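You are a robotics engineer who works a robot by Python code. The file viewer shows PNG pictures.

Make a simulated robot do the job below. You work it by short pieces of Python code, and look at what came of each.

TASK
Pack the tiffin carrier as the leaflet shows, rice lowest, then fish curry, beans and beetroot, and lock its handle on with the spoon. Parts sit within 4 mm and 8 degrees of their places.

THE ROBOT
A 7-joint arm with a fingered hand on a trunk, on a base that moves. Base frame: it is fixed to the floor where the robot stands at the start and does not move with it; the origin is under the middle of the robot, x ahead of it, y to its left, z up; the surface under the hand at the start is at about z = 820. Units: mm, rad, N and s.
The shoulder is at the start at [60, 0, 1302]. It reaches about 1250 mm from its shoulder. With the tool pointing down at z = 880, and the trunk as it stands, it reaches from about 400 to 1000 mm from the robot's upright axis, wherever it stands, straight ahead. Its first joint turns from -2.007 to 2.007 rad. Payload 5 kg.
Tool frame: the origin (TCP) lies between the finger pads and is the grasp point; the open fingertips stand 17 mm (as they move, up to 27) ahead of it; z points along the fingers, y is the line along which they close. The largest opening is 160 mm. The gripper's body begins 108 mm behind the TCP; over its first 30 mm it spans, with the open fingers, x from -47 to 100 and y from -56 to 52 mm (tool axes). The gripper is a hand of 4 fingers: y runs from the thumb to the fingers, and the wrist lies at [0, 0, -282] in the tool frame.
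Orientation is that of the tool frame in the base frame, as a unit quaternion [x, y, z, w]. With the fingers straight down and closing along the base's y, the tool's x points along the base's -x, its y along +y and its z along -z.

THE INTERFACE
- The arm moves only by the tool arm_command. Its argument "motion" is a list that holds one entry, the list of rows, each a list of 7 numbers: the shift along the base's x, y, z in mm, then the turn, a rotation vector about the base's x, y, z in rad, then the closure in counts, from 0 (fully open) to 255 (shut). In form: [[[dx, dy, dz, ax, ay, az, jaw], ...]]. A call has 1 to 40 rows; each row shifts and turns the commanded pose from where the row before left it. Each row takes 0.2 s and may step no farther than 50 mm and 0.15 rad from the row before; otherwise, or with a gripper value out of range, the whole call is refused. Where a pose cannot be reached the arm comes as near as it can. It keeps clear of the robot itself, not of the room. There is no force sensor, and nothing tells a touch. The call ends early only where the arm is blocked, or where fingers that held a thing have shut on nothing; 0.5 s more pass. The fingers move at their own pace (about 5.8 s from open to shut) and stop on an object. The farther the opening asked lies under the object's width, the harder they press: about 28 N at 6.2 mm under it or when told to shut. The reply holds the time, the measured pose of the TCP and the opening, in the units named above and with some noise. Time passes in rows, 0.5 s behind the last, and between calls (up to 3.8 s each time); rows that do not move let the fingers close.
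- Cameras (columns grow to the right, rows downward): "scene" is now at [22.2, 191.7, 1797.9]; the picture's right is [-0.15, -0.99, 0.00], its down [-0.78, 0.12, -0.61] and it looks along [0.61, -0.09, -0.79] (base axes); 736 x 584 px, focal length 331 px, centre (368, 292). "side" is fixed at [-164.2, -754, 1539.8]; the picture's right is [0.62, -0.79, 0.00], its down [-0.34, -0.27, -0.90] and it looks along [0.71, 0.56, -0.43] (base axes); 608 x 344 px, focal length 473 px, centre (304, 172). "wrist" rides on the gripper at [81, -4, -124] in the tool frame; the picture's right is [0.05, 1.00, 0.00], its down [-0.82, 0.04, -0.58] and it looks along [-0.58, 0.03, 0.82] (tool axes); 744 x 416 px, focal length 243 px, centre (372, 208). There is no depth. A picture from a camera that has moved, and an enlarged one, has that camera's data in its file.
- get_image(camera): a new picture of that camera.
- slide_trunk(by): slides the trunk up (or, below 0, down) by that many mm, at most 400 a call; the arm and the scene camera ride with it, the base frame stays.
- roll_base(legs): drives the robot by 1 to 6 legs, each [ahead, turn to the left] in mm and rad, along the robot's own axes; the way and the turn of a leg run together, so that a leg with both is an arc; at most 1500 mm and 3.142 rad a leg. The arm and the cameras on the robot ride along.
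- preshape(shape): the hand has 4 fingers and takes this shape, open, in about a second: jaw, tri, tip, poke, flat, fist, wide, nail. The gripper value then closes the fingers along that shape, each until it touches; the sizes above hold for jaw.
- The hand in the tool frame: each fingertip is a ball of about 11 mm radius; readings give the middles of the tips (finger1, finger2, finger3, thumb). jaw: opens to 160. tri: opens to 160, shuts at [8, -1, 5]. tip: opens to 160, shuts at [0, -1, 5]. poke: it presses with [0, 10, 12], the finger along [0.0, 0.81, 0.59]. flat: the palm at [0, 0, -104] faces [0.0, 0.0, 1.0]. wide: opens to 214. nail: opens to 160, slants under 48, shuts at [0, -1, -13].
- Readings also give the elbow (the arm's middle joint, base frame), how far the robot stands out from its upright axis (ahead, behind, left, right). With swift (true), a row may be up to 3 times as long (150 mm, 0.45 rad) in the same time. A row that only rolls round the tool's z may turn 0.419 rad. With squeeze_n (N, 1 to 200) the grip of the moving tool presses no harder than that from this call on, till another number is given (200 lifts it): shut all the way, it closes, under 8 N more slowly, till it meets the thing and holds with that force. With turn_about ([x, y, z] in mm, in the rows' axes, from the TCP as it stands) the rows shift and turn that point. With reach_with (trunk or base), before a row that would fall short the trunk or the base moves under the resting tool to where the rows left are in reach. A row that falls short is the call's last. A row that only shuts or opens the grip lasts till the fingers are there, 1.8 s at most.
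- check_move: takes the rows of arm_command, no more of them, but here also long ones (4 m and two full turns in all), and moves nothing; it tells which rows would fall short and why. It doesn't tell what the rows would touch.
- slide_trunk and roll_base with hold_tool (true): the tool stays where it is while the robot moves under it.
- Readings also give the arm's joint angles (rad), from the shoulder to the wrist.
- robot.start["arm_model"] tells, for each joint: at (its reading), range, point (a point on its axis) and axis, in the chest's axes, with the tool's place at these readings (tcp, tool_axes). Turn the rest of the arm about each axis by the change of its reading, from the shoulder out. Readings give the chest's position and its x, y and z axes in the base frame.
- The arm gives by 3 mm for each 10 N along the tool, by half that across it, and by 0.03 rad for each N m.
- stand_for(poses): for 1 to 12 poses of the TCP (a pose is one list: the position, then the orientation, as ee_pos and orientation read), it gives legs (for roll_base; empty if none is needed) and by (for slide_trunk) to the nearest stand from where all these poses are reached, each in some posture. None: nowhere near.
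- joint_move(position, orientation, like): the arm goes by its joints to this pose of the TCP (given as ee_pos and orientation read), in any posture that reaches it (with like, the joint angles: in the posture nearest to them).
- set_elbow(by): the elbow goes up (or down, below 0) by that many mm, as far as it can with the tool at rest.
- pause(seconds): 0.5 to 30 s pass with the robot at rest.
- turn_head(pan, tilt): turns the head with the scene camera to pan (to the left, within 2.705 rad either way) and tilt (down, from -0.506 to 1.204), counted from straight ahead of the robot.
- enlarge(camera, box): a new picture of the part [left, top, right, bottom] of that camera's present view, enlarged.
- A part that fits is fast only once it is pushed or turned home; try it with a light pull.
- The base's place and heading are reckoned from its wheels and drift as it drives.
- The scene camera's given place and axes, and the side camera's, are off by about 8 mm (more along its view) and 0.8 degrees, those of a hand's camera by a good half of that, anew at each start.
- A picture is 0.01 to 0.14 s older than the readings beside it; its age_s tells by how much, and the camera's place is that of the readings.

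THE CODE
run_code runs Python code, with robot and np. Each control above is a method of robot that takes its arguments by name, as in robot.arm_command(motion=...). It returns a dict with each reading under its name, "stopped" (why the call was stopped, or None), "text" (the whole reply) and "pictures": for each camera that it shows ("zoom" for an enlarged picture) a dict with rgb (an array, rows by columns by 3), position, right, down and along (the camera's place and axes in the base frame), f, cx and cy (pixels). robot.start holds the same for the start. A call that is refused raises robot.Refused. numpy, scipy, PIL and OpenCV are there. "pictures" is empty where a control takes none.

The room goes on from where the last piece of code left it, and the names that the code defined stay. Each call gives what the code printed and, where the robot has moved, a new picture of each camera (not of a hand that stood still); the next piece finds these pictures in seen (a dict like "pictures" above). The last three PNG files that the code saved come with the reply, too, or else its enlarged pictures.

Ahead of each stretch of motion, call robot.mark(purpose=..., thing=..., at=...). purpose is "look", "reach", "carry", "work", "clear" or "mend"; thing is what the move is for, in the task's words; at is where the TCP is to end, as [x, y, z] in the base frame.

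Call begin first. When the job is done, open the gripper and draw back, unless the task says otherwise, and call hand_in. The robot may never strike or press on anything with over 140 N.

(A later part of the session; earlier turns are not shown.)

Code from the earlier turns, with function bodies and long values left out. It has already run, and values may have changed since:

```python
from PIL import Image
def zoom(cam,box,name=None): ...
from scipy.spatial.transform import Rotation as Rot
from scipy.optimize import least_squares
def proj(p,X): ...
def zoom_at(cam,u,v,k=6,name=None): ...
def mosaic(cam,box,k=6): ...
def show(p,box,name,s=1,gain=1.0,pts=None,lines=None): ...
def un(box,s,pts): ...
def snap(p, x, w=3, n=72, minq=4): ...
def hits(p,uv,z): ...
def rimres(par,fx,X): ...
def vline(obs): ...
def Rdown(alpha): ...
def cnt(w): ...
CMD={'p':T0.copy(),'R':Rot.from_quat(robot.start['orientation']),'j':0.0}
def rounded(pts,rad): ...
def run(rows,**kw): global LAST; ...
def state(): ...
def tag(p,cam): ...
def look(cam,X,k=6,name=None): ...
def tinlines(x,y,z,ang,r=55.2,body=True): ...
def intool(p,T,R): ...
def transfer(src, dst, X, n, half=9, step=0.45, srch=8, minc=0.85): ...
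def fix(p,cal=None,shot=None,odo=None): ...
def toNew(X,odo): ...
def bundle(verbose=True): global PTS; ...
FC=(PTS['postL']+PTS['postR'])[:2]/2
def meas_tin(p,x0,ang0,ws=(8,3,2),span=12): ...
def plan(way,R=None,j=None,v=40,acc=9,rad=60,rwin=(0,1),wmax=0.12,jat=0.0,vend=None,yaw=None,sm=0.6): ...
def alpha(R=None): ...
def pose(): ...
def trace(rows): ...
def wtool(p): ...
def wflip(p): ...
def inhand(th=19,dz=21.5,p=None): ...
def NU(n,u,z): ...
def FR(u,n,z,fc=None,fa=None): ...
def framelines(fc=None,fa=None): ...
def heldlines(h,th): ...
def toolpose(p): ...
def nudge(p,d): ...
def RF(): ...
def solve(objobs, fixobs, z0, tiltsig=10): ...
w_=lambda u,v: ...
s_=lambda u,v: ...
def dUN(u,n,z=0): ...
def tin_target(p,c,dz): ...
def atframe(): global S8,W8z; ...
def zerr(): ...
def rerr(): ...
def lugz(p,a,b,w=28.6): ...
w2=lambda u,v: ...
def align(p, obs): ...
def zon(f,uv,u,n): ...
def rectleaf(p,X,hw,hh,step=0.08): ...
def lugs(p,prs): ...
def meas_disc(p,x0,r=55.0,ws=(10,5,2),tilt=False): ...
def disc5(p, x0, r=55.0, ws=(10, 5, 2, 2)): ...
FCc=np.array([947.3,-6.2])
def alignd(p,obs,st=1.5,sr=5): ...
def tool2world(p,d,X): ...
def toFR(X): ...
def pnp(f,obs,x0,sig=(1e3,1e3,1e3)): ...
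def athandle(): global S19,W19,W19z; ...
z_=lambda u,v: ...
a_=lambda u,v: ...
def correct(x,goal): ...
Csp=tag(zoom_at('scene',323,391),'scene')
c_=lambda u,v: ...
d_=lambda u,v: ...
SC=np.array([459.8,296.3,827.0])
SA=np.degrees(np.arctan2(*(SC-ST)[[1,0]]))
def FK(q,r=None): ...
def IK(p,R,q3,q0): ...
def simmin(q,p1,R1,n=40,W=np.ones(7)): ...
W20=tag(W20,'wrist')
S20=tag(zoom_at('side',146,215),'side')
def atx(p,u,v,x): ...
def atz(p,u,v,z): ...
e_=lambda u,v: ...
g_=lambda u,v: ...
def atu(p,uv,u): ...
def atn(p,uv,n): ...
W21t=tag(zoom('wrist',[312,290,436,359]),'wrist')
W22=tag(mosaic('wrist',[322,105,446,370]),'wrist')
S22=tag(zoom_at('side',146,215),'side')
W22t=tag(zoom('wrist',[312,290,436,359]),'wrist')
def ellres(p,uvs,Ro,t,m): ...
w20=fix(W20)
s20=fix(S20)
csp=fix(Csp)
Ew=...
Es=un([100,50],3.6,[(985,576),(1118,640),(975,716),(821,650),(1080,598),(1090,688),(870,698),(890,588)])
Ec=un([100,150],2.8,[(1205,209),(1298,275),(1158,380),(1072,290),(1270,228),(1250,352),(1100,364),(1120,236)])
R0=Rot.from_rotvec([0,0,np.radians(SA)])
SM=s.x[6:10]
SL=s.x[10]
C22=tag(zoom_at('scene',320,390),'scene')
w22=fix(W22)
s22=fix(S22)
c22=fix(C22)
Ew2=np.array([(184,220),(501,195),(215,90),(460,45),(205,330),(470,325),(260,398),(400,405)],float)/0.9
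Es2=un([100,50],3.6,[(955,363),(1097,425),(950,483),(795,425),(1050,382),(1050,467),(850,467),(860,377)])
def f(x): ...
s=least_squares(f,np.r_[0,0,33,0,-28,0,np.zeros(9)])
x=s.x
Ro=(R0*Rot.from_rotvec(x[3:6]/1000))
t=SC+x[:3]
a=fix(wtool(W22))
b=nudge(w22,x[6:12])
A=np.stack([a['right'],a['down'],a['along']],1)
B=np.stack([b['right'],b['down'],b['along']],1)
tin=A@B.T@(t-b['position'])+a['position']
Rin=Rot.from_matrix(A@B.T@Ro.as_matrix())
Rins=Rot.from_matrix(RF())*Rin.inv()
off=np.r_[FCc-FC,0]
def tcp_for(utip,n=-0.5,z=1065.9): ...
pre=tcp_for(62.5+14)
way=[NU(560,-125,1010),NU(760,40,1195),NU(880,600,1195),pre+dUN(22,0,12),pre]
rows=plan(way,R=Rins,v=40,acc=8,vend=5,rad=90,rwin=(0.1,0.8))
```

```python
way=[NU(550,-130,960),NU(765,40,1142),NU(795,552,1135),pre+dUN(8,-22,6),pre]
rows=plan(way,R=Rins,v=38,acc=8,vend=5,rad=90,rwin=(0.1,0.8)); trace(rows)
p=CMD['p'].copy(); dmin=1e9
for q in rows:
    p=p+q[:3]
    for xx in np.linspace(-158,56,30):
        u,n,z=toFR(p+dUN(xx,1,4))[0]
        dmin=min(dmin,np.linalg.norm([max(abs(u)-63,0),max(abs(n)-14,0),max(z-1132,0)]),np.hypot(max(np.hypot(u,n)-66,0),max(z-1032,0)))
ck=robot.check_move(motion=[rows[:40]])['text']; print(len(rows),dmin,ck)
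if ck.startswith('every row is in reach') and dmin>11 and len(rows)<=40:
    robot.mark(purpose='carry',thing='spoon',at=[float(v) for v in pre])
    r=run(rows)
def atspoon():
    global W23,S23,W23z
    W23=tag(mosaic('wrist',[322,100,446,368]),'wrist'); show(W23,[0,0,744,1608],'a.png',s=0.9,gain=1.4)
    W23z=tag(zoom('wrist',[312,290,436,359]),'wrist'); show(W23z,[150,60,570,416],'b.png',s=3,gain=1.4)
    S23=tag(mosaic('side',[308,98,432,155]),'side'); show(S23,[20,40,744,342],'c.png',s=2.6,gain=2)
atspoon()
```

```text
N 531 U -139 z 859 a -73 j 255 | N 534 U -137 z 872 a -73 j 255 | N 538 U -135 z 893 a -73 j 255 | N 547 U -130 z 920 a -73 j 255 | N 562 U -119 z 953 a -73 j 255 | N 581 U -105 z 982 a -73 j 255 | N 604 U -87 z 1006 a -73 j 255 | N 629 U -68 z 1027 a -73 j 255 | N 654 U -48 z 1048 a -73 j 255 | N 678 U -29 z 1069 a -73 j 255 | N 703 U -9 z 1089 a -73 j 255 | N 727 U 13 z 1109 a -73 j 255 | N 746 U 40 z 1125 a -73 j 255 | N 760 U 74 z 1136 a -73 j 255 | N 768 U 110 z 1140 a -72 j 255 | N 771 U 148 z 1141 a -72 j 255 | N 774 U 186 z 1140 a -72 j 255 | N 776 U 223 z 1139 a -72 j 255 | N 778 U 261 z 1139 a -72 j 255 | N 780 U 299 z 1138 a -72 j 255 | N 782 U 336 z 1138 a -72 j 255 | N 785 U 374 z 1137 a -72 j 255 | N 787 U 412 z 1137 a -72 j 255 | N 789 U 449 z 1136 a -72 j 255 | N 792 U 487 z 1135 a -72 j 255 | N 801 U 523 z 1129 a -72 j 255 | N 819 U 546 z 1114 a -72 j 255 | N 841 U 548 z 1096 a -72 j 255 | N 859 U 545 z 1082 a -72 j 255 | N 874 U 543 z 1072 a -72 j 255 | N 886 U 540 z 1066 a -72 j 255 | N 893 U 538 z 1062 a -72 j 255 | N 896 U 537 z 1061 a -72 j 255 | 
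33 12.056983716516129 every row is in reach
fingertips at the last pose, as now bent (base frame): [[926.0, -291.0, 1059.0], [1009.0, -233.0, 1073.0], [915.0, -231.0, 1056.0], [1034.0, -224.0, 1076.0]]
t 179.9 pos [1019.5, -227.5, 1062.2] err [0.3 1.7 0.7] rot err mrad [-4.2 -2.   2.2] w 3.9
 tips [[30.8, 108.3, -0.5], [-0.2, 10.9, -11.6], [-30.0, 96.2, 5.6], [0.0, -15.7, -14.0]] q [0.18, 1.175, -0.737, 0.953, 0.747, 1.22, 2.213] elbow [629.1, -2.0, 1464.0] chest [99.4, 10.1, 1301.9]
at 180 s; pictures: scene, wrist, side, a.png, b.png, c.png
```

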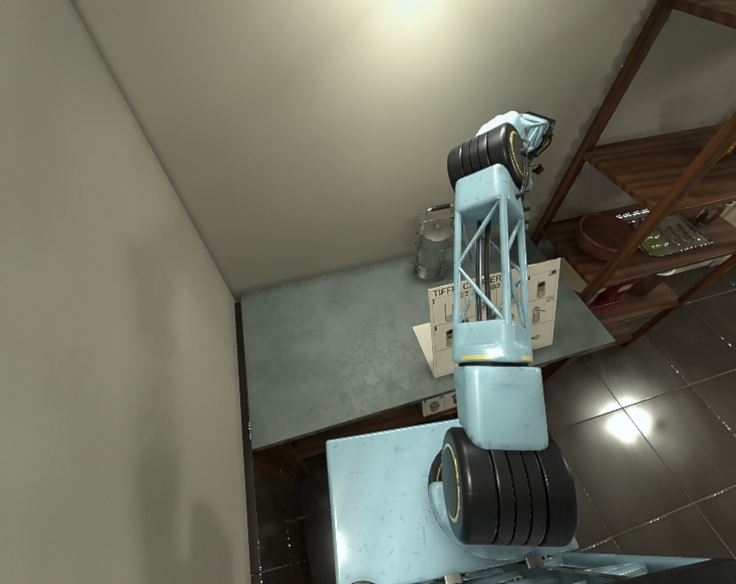

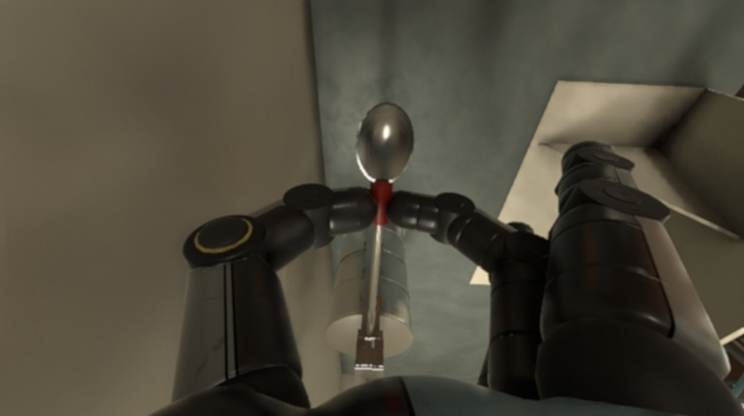

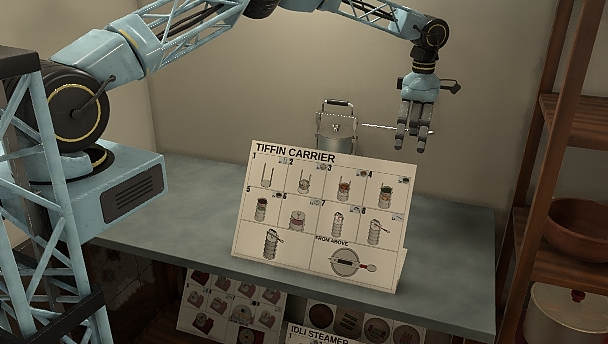

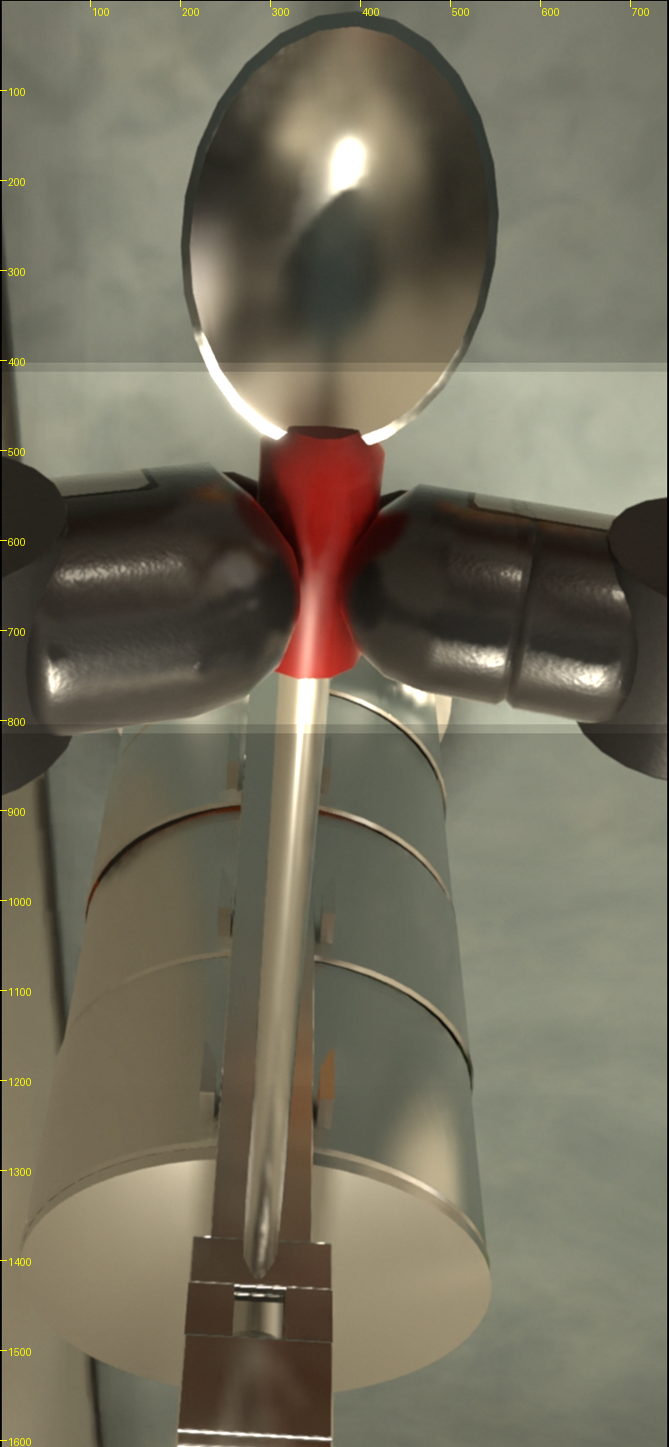

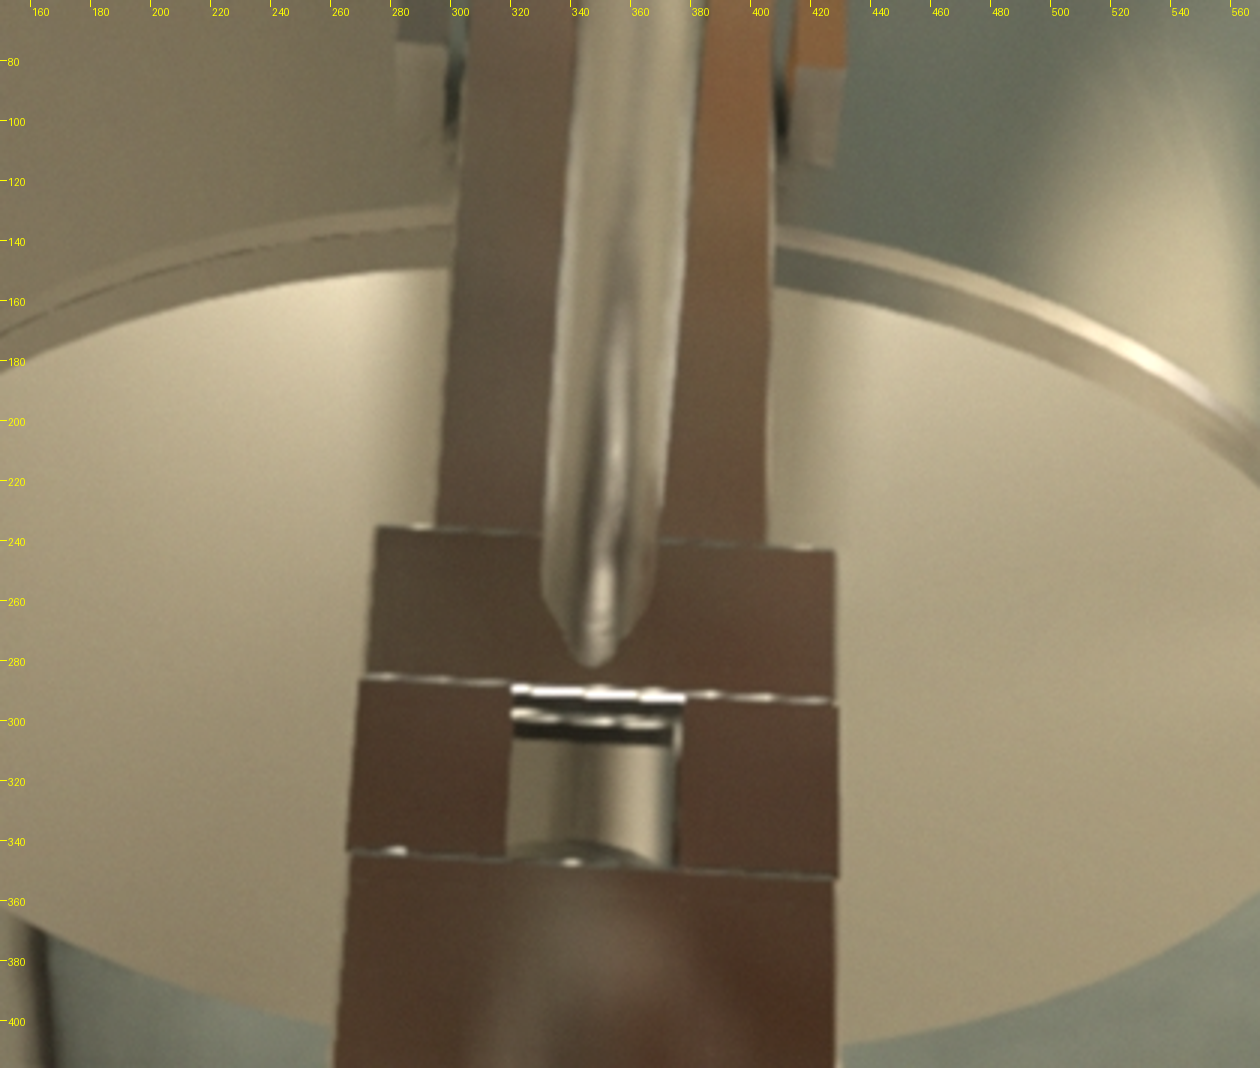

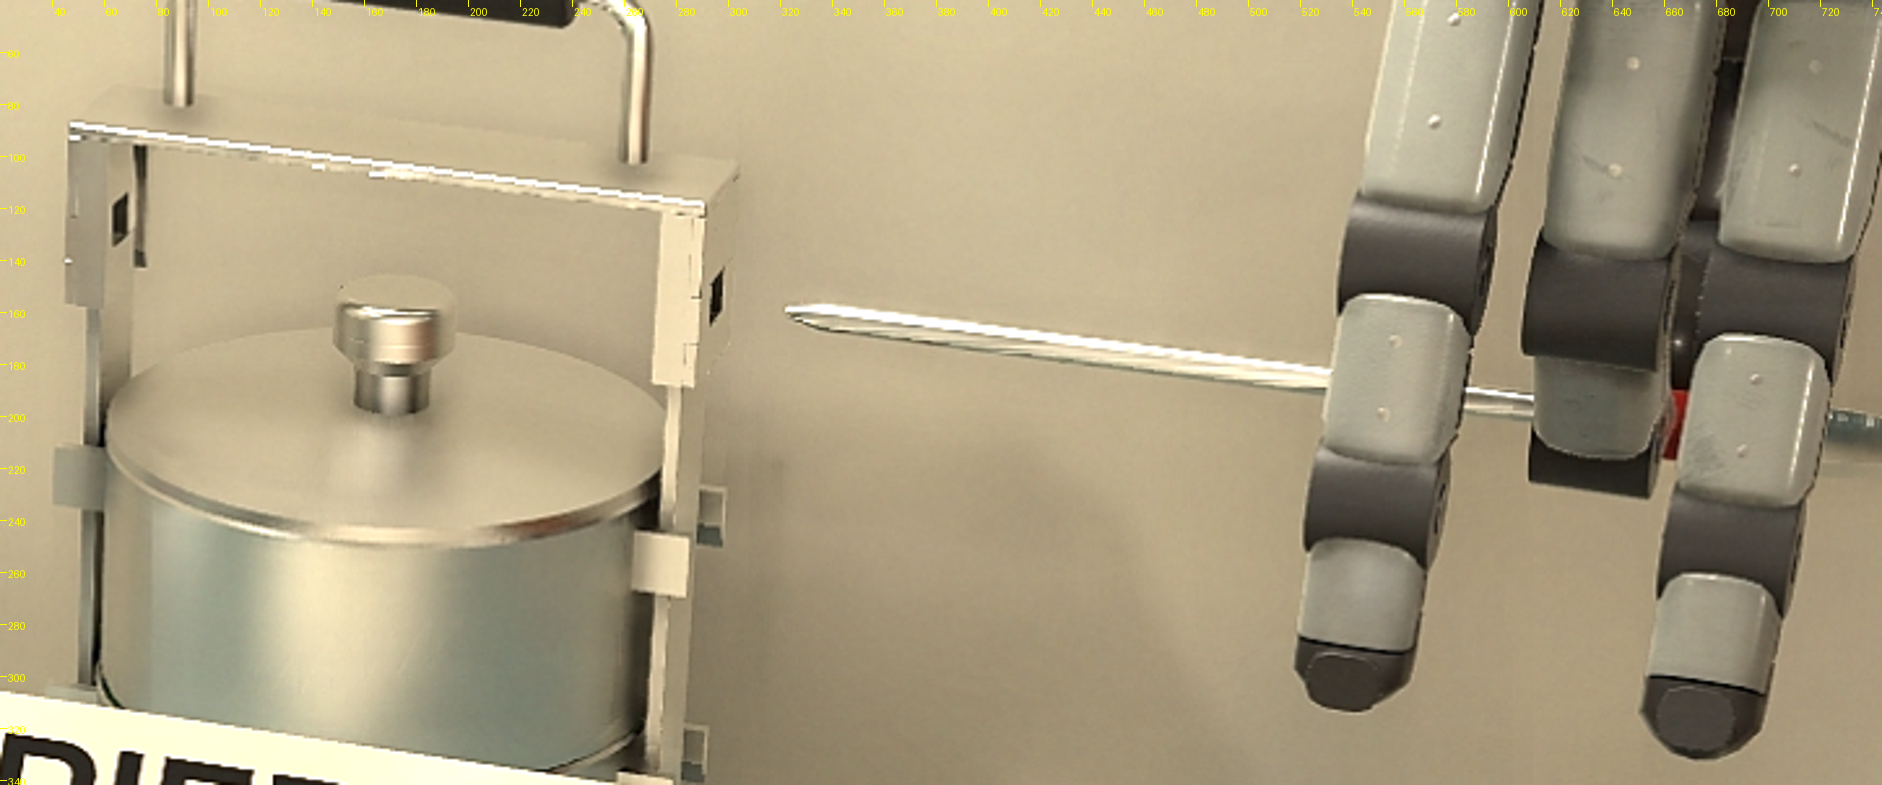

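```python
h_=lambda u,v: un([150,60],3,[(u,v)])[0]; k_=lambda u,v: un([20,40],2.6,[(u,v)])[0]; m_=lambda u,v: np.array([u,v])/0.9
w23,w23z,s23=fix(W23),fix(W23z),fix(S23)
def lres(p,A,B,uv):
    a,b=proj(p,np.array([A,B])); t=(b-a)/np.linalg.norm(b-a); return (uv-a)@[t[1],-t[0]]
def cres(p,c,r,uvs):
    return ellres(p,uvs,np.eye(3),c,[0,0,r,r])
Ew3=np.array([(345,12),(181,245),(498,220),(215,85),(460,75),(200,350),(470,350),(260,432),(400,436)],float)/0.9
lid=np.array([(20,1270),(491,1290),(100,1184),(400,1185),(200,1161),(320,1166),(100,1362),(420,1368)],float)/0.9
r3=np.array([(200,961),(330,958),(400,982),(455,1032),(120,990)],float)/0.9
r2=np.array([(220,806),(330,808),(400,842),(440,885),(130,845),(97,885)],float)/0.9
r1=np.array([(335,690),(400,724),(435,770)],float)/0.9
def f(x):
    Ro=RF()@Rot.from_rotvec(x[3:6]/1000).as_matrix(); t=FR(*x[:3]); tip=t+Ro@[-SL,0,0]
    w=nudge(w23,x[6:12]); wz=nudge(w23z,x[6:12]); s=s23; zh,nh,hw,rl,rt=x[12:17]
    r=[ellres(w,Ew3,Ro,t,SM)/3,(proj(wz,tip)[0]-h_(592,658))/[1,3],[(proj(w,t)[0][0]-318/.9)/2],
       (proj(s,tip)[0]-k_(785,311))/.5,[lres(s,t,tip,k_(1328,381))/.4,lres(s,t,tip,k_(1530,407))/.4,lres(s,t,tip,k_(860,320.5))/.4,lres(w,t,tip,m_(302,700))/1.5],
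       (proj(s,FR(62.4,nh,zh))[0]-k_(716,297))/.5,(proj(s,FR(-56.6,nh,zh))[0]-k_(120.5,221))/.5]
    for uv,sn,sz in [((512,684),1,-1),((684,692),-1,-1),((506,857),1,1),((683,868),-1,1)]: r.append((proj(wz,FR(62.4,nh+sn*hw,zh+sz*hw))[0]-h_(*uv))/1)
    r+=[cres(w,FR(x[17],x[18],1030.6),rl,lid)/2,cres(w,FR(0,0,977.6),rt,r3)/4,cres(w,FR(0,0,928),rt,r2)/4,cres(w,FR(0,0,878.6),rt,r1)/4]
    for uv,sn in [((436,527),1),((767,545),-1),((468,0),1),((777,0),-1)]: r.append([lres(wz,FR(59.5,x[19]+sn*x[20],900),FR(59.5,x[19]+sn*x[20],1050),h_(*uv))/1])
    r.append([lres(w,FR(59.5,x[19]+x[20],900),FR(59.5,x[19]+x[20],1050),m_(249,700))/2])
    r+=[x[6:9]/1.5,x[9:12]/3,[(nh+.75)/.5,x[17]/1,x[18]/1,(x[19]+.5)/.7]]
    return np.concatenate(r)
s=least_squares(f,np.r_[234,0,1066,np.zeros(9),1065.8,-.75,4.5,54,55,0,0,0,9]); x=s.x; sd=np.sqrt(np.diag(np.linalg.inv(s.jac.T@s.jac)))
print(x.round(1)); print(sd.round(1)); print(s.fun.round(1))
Ro=RF()@Rot.from_rotvec(x[3:6]/1000).as_matrix(); print('tip',toFR(FR(*x[:3])+Ro@[-SL,0,0]).round(2)); X23=x.copy()
```

```text
[ 232.9   -0.4 1065.4  -97.8   -4.4   -5.2    1.3    0.3   -3.     2.3
    1.2   -5.2 1065.3   -0.2    4.8   55.1   54.9   -0.9    0.1   -0.1
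    9.9]
[ 0.2  0.5  0.3 46.8  1.9  2.7  0.7  0.4  0.5  1.9  1.8  2.5  0.2  0.3
  0.1  0.3  0.4  0.5  0.4  0.3  0.1]
[-1.  -0.3 -0.1  2.8  1.   0.5  0.   1.2  1.1  0.3 -1.7 -2.1 -0.8 -0.4
  0.5  0.5  0.2 -0.5  0.3  1.8 -0.1  0.1  1.1 -0.4 -0.  -0.  -0.1  1.
 -1.1  0.5 -0.  -0.7 -0.8  1.8 -0.5 -0.3  1.2 -0.1 -1.4  0.5  0.9 -0.
 -1.9  0.4  1.1 -0.  -0.7 -0.4 -0.7  1.6  1.   0.2  0.8 -1.  -1.   1.
 -0.   0.8  0.2 -2.   0.8  0.4 -1.7  1.  -0.9  0.1  0.6]
tip [[  75.41    0.42 1064.65]]
at 180 s; pictures: none, as the robot has not moved
```

```python
S23b=tag(zoom_at('side',425,130),'side'); show(S23b,[230,130,390,230],'a.png',s=9,gain=2)
Wa=np.asarray(W22['rgb'])[0:800,130:600]; Wb=np.asarray(W23['rgb'])[30:830,130:600]
Image.fromarray(np.clip(np.concatenate([Wa,Wb],1)*1.4,0,255).astype('uint8')).resize((1410,1200),Image.BICUBIC).save('b.png')
```

```text
at 180 s; pictures: a.png, b.png
```

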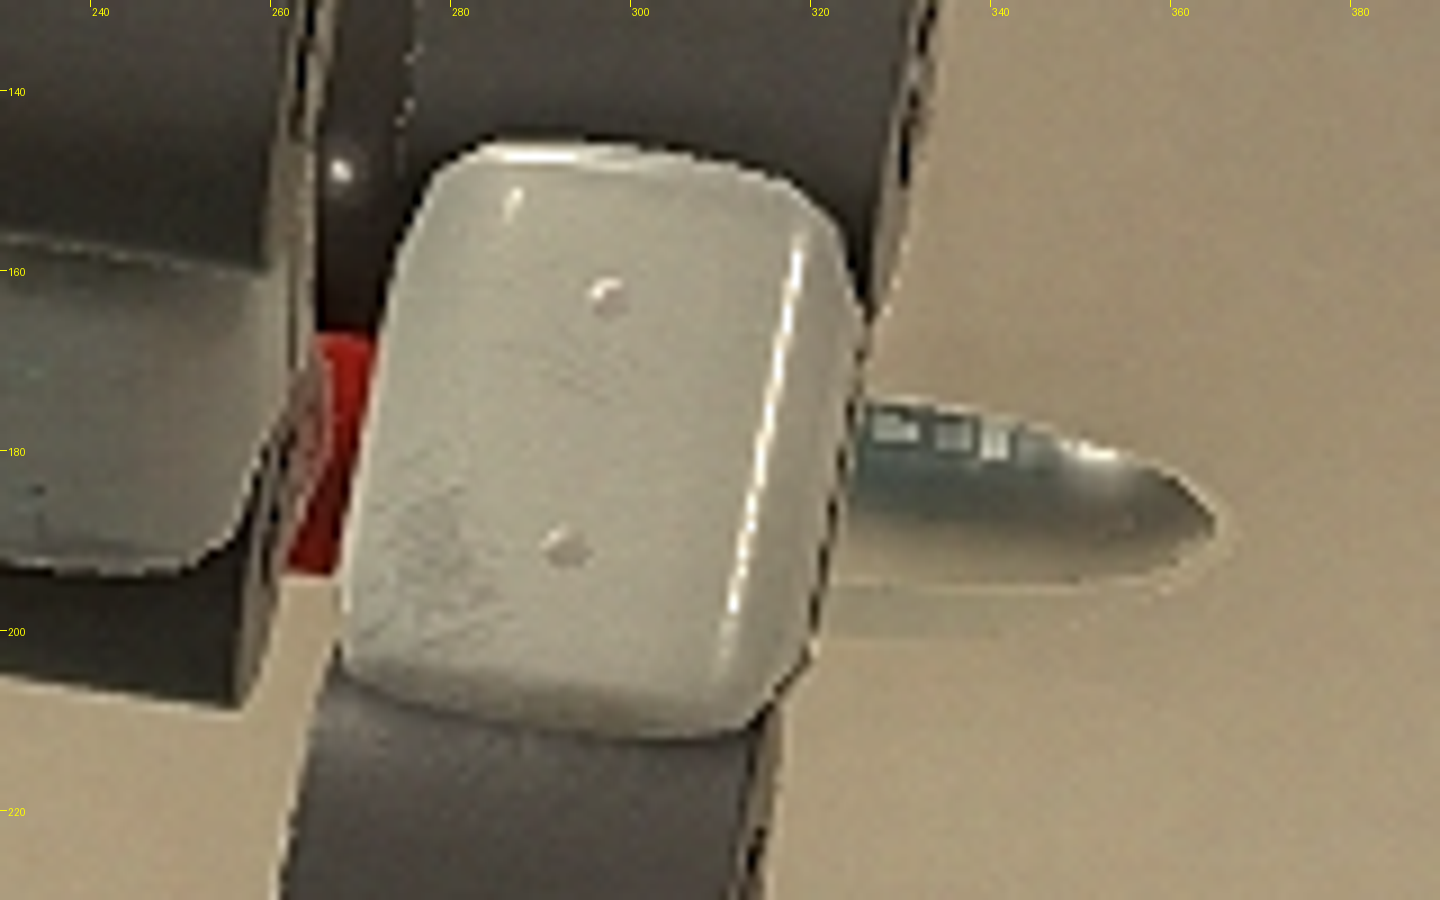

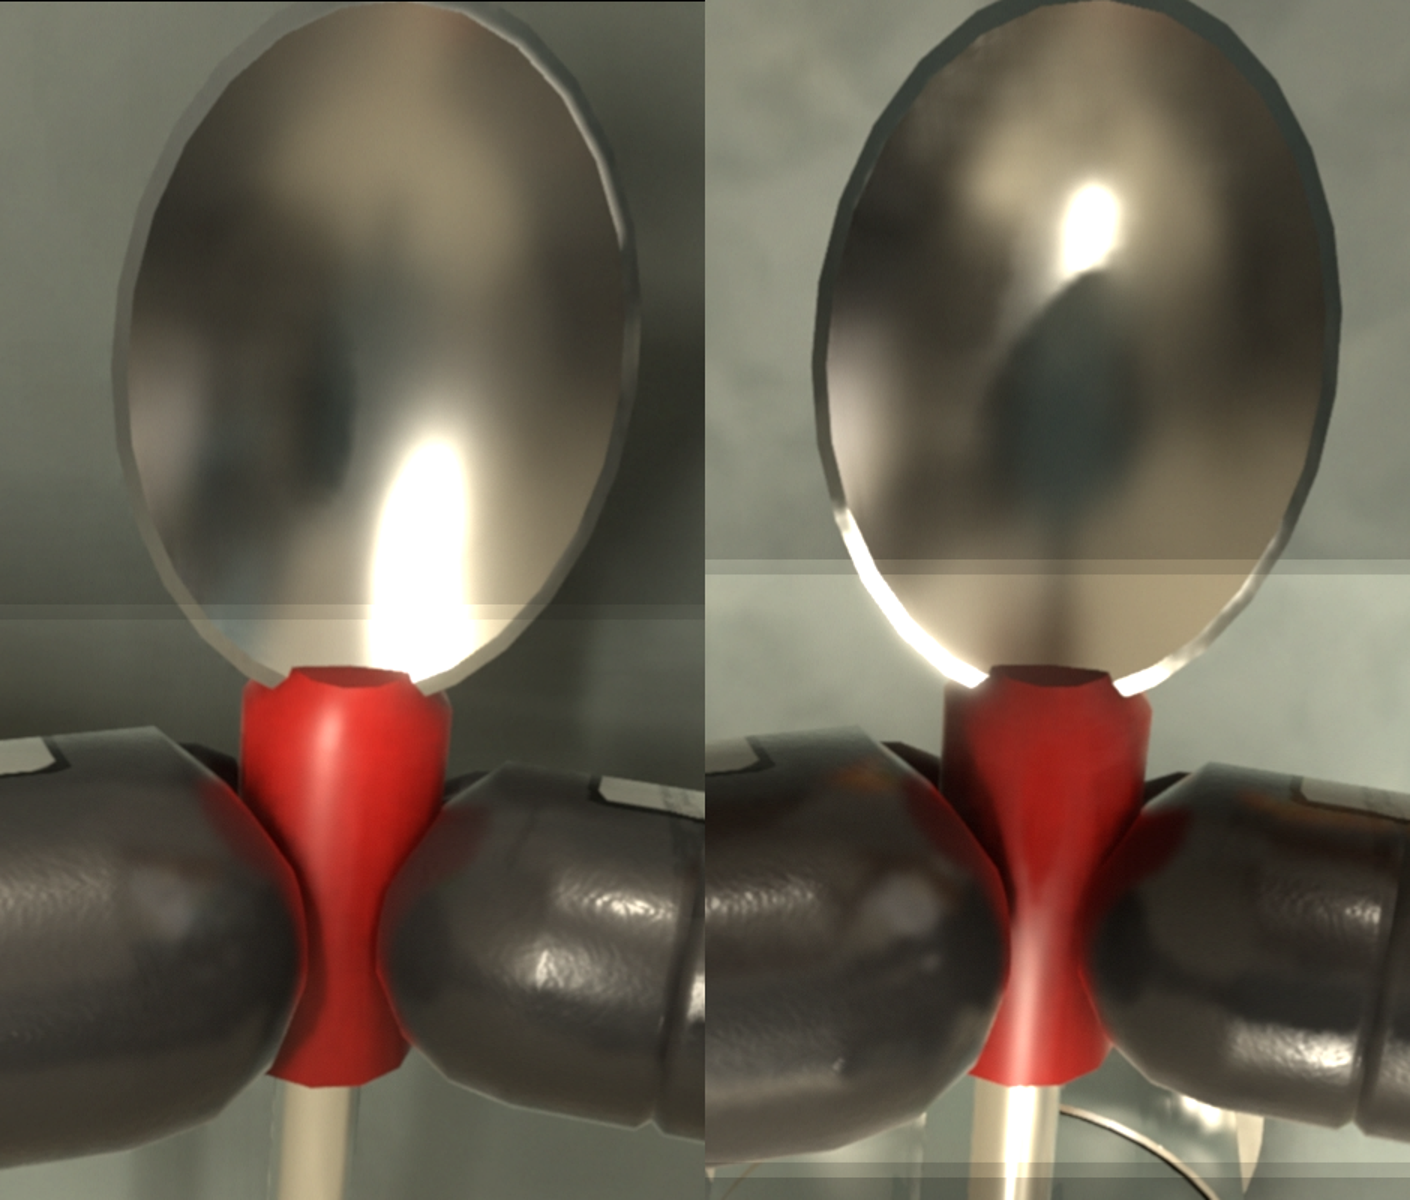

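```python
x=X23.copy(); x[3]=0; x[4]*=0.8; x[5]*=0.7
NH,ZH=-0.2,1065.3
p1,R1=correct(x,(x[0]-9,NH,ZH)); p2,_=correct(x,(SL-45,NH,ZH)); pend,_=correct(x,(80.5,NH,ZH))
robot.mark(purpose='work',thing='spoon through the handle and posts',at=[float(v) for v in pend])
rows=plan([p1,p2],R=R1,v=10,acc=2.2,vend=3,rad=3,rwin=(0,0.07)); print(len(rows),np.round(rows[:4],3))
r=run(rows)
atspoon()
W23z=tag(zoom('wrist',[315,215,439,284]),'wrist'); show(W23z,[150,0,570,416],'b.png',s=3,gain=1.4)
```

```text
16 [[ -0.439   1.421  -0.012   0.001   0.      0.001 255.   ]
 [ -1.066   3.452  -0.03    0.002   0.001   0.002 255.   ]
 [ -1.728   5.471  -0.031   0.001   0.      0.001 255.   ]
 [ -2.459   7.468  -0.001   0.      0.      0.    255.   ]]
t 183.5 pos [983.5, -114.3, 1061.5] err [1.9 0.4 0.1] rot err mrad [-0.3 -3.4  0.2] w 3.9
 tips [[30.8, 108.3, -0.5], [-0.2, 10.9, -11.6], [-29.7, 95.7, 4.2], [0.0, -15.7, -14.0]] q [-0.019, 1.051, -0.726, 1.243, 0.74, 1.091, 2.236] elbow [600.9, 87.9, 1522.9] chest [99.5, 9.9, 1301.9]
at 184 s; pictures: scene, wrist, side, a.png, c.png, b.png
```

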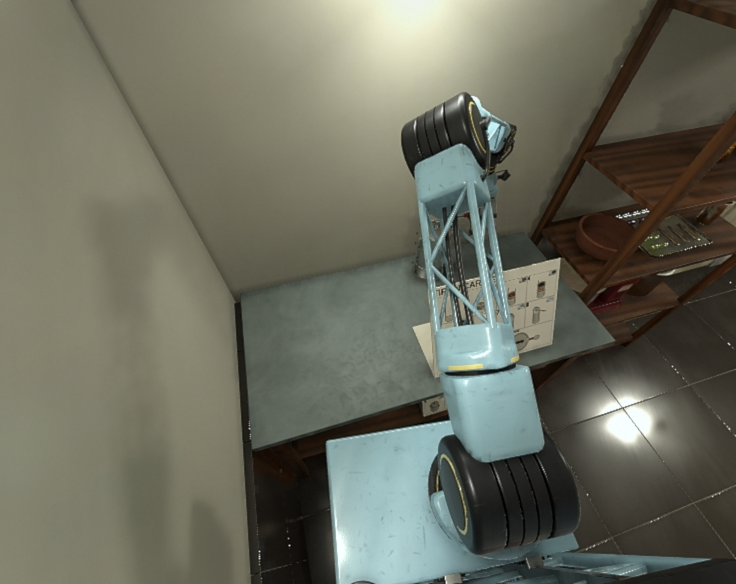

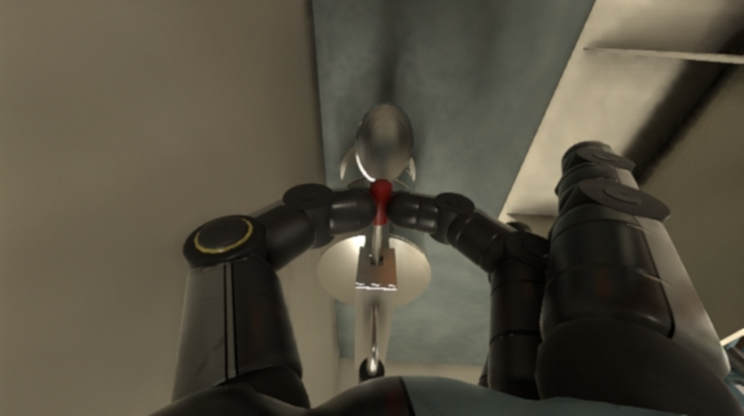

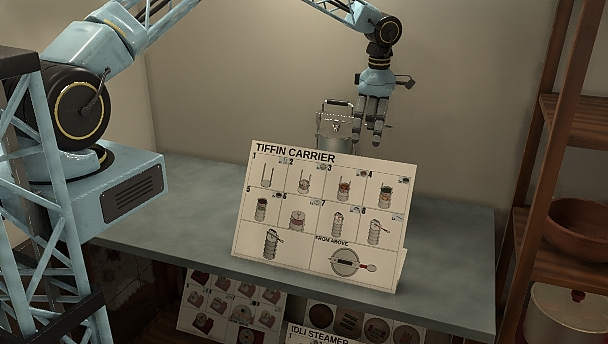

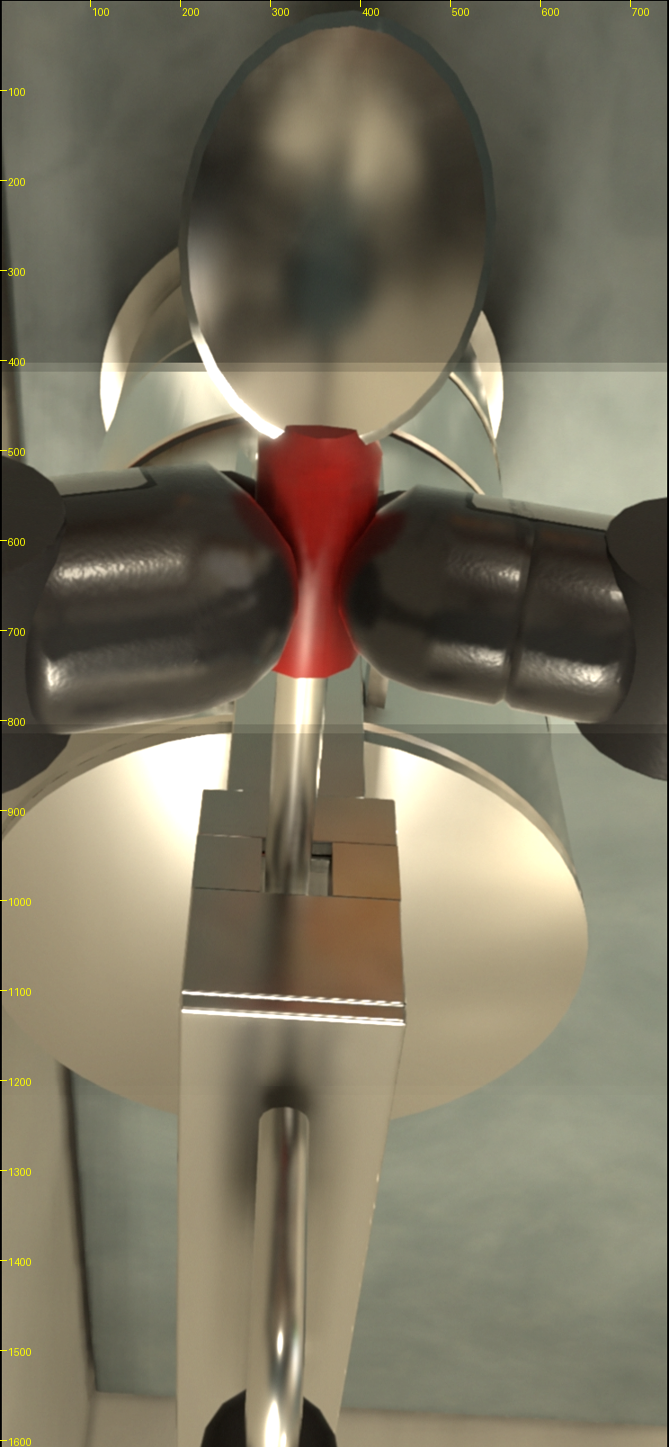

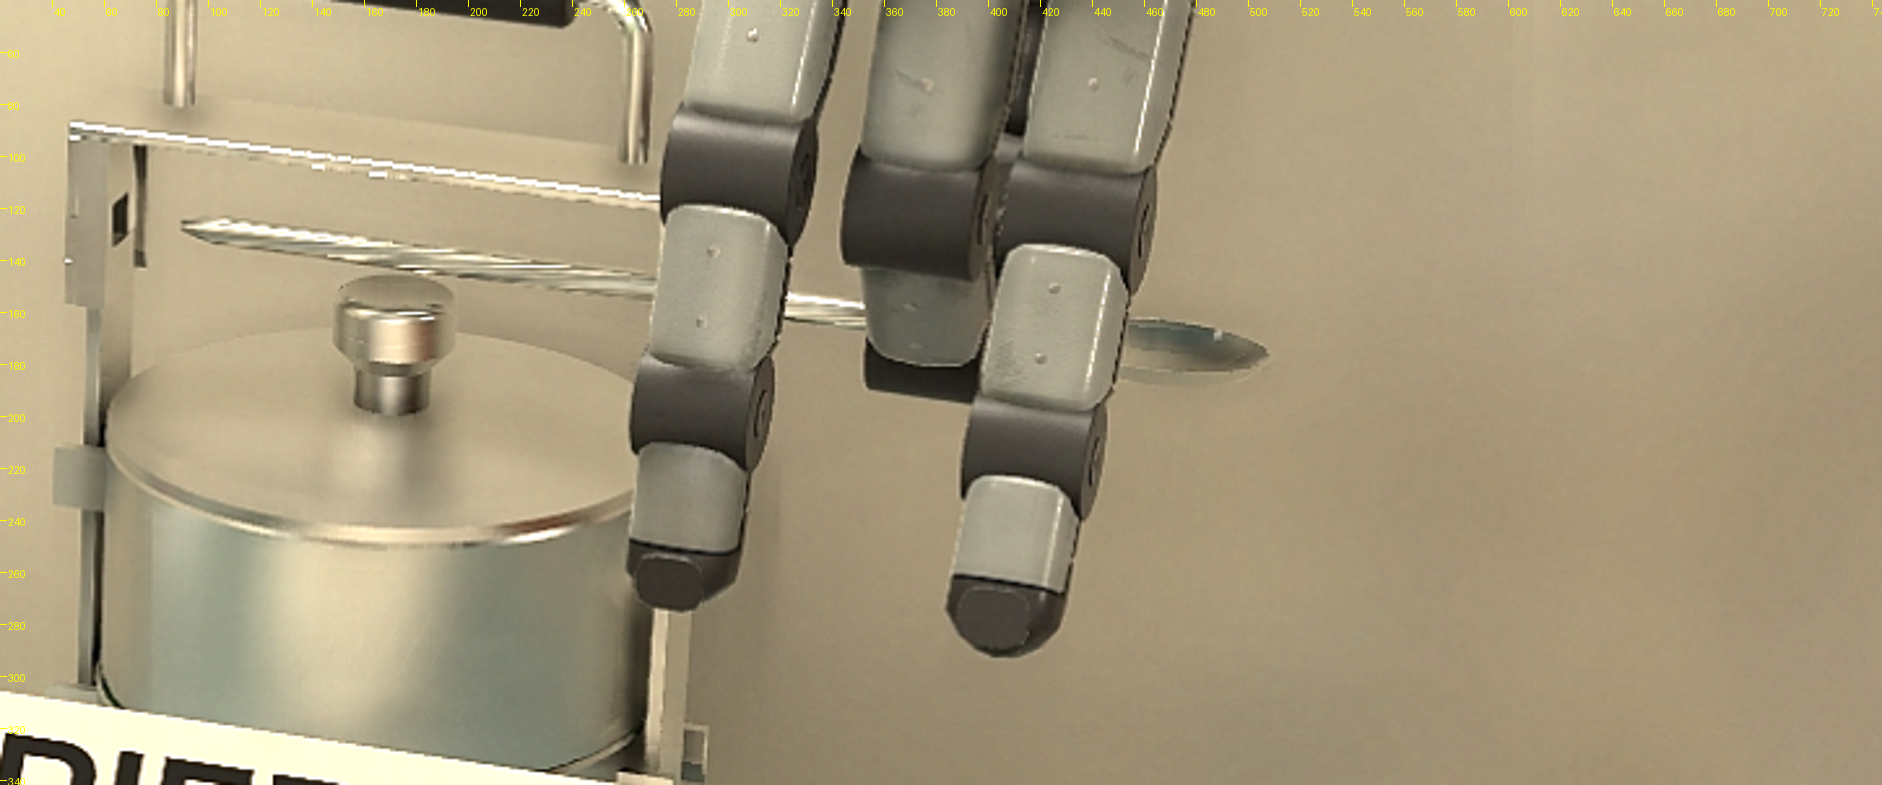

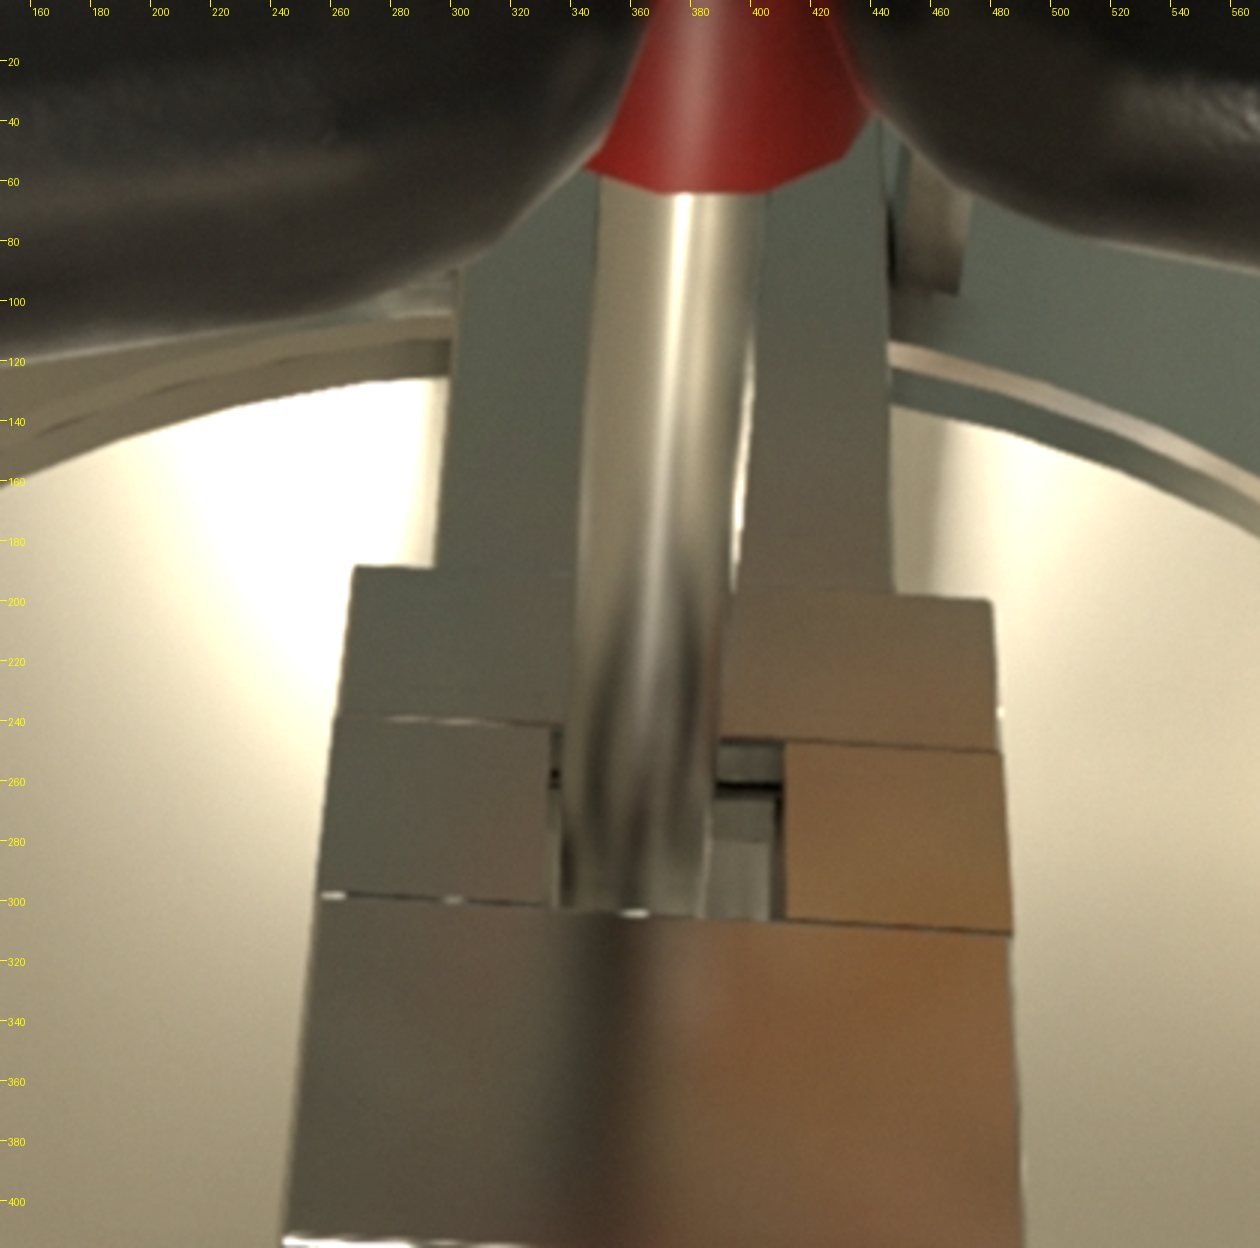

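```python
h2=lambda u,v: un([150,0],3,[(u,v)])[0]
w23,w23z,s23=fix(W23),fix(W23z),fix(S23)
lid=np.array([(100,759),(200,734),(400,743),(500,792),(587,940),(540,1050),(440,1109),(100,1087)],float)/0.9
base=np.array([(101,385),(130,292),(503,400),(487,325)],float)/0.9
Ew4=Ew3+[-2,0]
def f(x):
    Ro=RF()@Rot.from_rotvec(x[3:6]/1000).as_matrix(); t=FR(*x[:3]); tip=t+Ro@[-SL,0,0]
    w=nudge(w23,x[6:12]); wz=nudge(w23z,x[6:12]); s=s23; zh,nh,hw,rl,rt=x[12:17]
    r=[ellres(w,Ew4,Ro,t,SM)/3,[(proj(w,t)[0][0]-316/.9)/2],
       (proj(s,tip)[0]-k_(181,226.5))/.5,[lres(s,t,tip,k_(650,286))/.4,lres(s,t,tip,k_(860,314))/.4,lres(wz,t,tip,h2(682,195))/1,lres(wz,t,tip,h2(633,905))/1],
       (proj(s,FR(-56.6,nh,zh))[0]-k_(120.5,221))/.5]
    for uv,sn,sz in [((551,727),1,-1),((784,741),-1,-1),((547,905),1,1),((785,920),-1,1)]: r.append((proj(wz,FR(62.4,nh+sn*hw,zh+sz*hw))[0]-h2(*uv))/1)
    r+=[cres(w,FR(x[17],x[18],1030.6),rl,lid)/2,cres(w,FR(0,0,828),rt,base)/3]
    for uv,sn in [((434,567),1),((894,595),-1),((455,300),1),((888,300),-1)]: r.append([lres(wz,FR(59.5,x[19]+sn*x[20],900),FR(59.5,x[19]+sn*x[20],1050),h2(*uv))/1])
    for uv,sn in [((182,1012),1),((177,1430),1),((405,1024),-1),((340,1420),-1)]: r.append([lres(w,FR(60,nh+sn*x[21],1088.6),FR(-60,nh+sn*x[21],1088.6),m_(*uv))/1.5])
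    r+=[x[6:9]/1.5,x[9:12]/3,[(nh+.2)/.3,x[17]/1,x[18]/1,(x[19]+.1)/.5,x[3]/30]]
    return np.concatenate(r)
s=least_squares(f,np.r_[112,0,1066,np.zeros(9),1065.3,-.2,4.8,55,64,0,0,0,9.9,13]); x=s.x; sd=np.sqrt(np.diag(np.linalg.inv(s.jac.T@s.jac)))
print(x.round(1)); print(sd.round(1)); print(s.fun.round(1))
Ro=RF()@Rot.from_rotvec(x[3:6]/1000).as_matrix(); print('tip',toFR(FR(*x[:3])+Ro@[-SL,0,0]).round(2)); X24=x.copy()
```

```text
[ 113.     0.9 1066.   -32.6   -2.4    2.1    0.9    0.4   -2.5   -2.1
    0.1   -5.1 1065.4   -0.3    4.6   55.6   62.    -0.3    0.2   -0.1
    9.9   13.2]
[ 0.3  0.2  0.2 25.5  2.4  2.1  0.4  0.4  0.5  2.2  1.6  1.3  0.2  0.2
  0.   0.3  0.5  0.5  0.3  0.2  0.1  0.1]
[-1.1 -1.  -0.4  2.8  0.4 -0.5  0.2  0.3  1.3 -2.  -0.2 -0.1 -0.4  0.6
 -1.1  0.2 -0.2  0.   1.1  0.   0.1 -0.2 -0.8  0.2 -0.  -0.1  0.5 -1.1
  1.6  0.1 -2.1  1.3  1.3 -0.8 -1.2  1.6 -0.6  0.2  0.4 -0.5 -0.4  0.6
  0.8 -0.5 -0.7  1.6  0.6  0.2 -1.6 -0.7  0.  -1.7 -0.5 -0.3  0.2  0.1
 -1.1]
tip [[ -44.53    0.56 1065.58]]
at 184 s; pictures: none, as the robot has not moved
```

```python
p0=CMD['p'].copy()
p1=p0+dUN(-7,-0.9,-0.3); p2=p0+dUN(80.4-113.0,-1.1,-0.9)
robot.mark(purpose='work',thing='spoon through the handle and posts',at=[float(v) for v in p2])
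rows=plan([p1,p2],v=6,acc=2.2,vend=1.6,rad=3); print(len(rows))
r=run(rows)
W25=tag(zoom('wrist',[260,120,508,259]),'wrist'); show(W25,[100,0,644,416],'a.png',s=2.6,gain=1.4)
S25=tag(zoom('side',[300,98,402,155]),'side'); show(S25,[40,30,520,320],'b.png',s=3.6,gain=2)
```

```text
9
t 185.7 pos [970.2, -82.7, 1061.7] err [-0.2  1.4  1.2] rot err mrad [-2.  -2.2  0.2] w 3.9
 tips [[30.8, 108.3, -0.5], [-0.2, 10.9, -11.6], [-29.7, 95.7, 4.2], [0.0, -15.7, -14.0]] q [-0.079, 1.028, -0.742, 1.306, 0.754, 1.068, 2.243] elbow [594.2, 111.1, 1532.9] chest [98.5, 8.7, 1301.5]
at 186 s; pictures: scene, wrist, side, a.png, b.png
```

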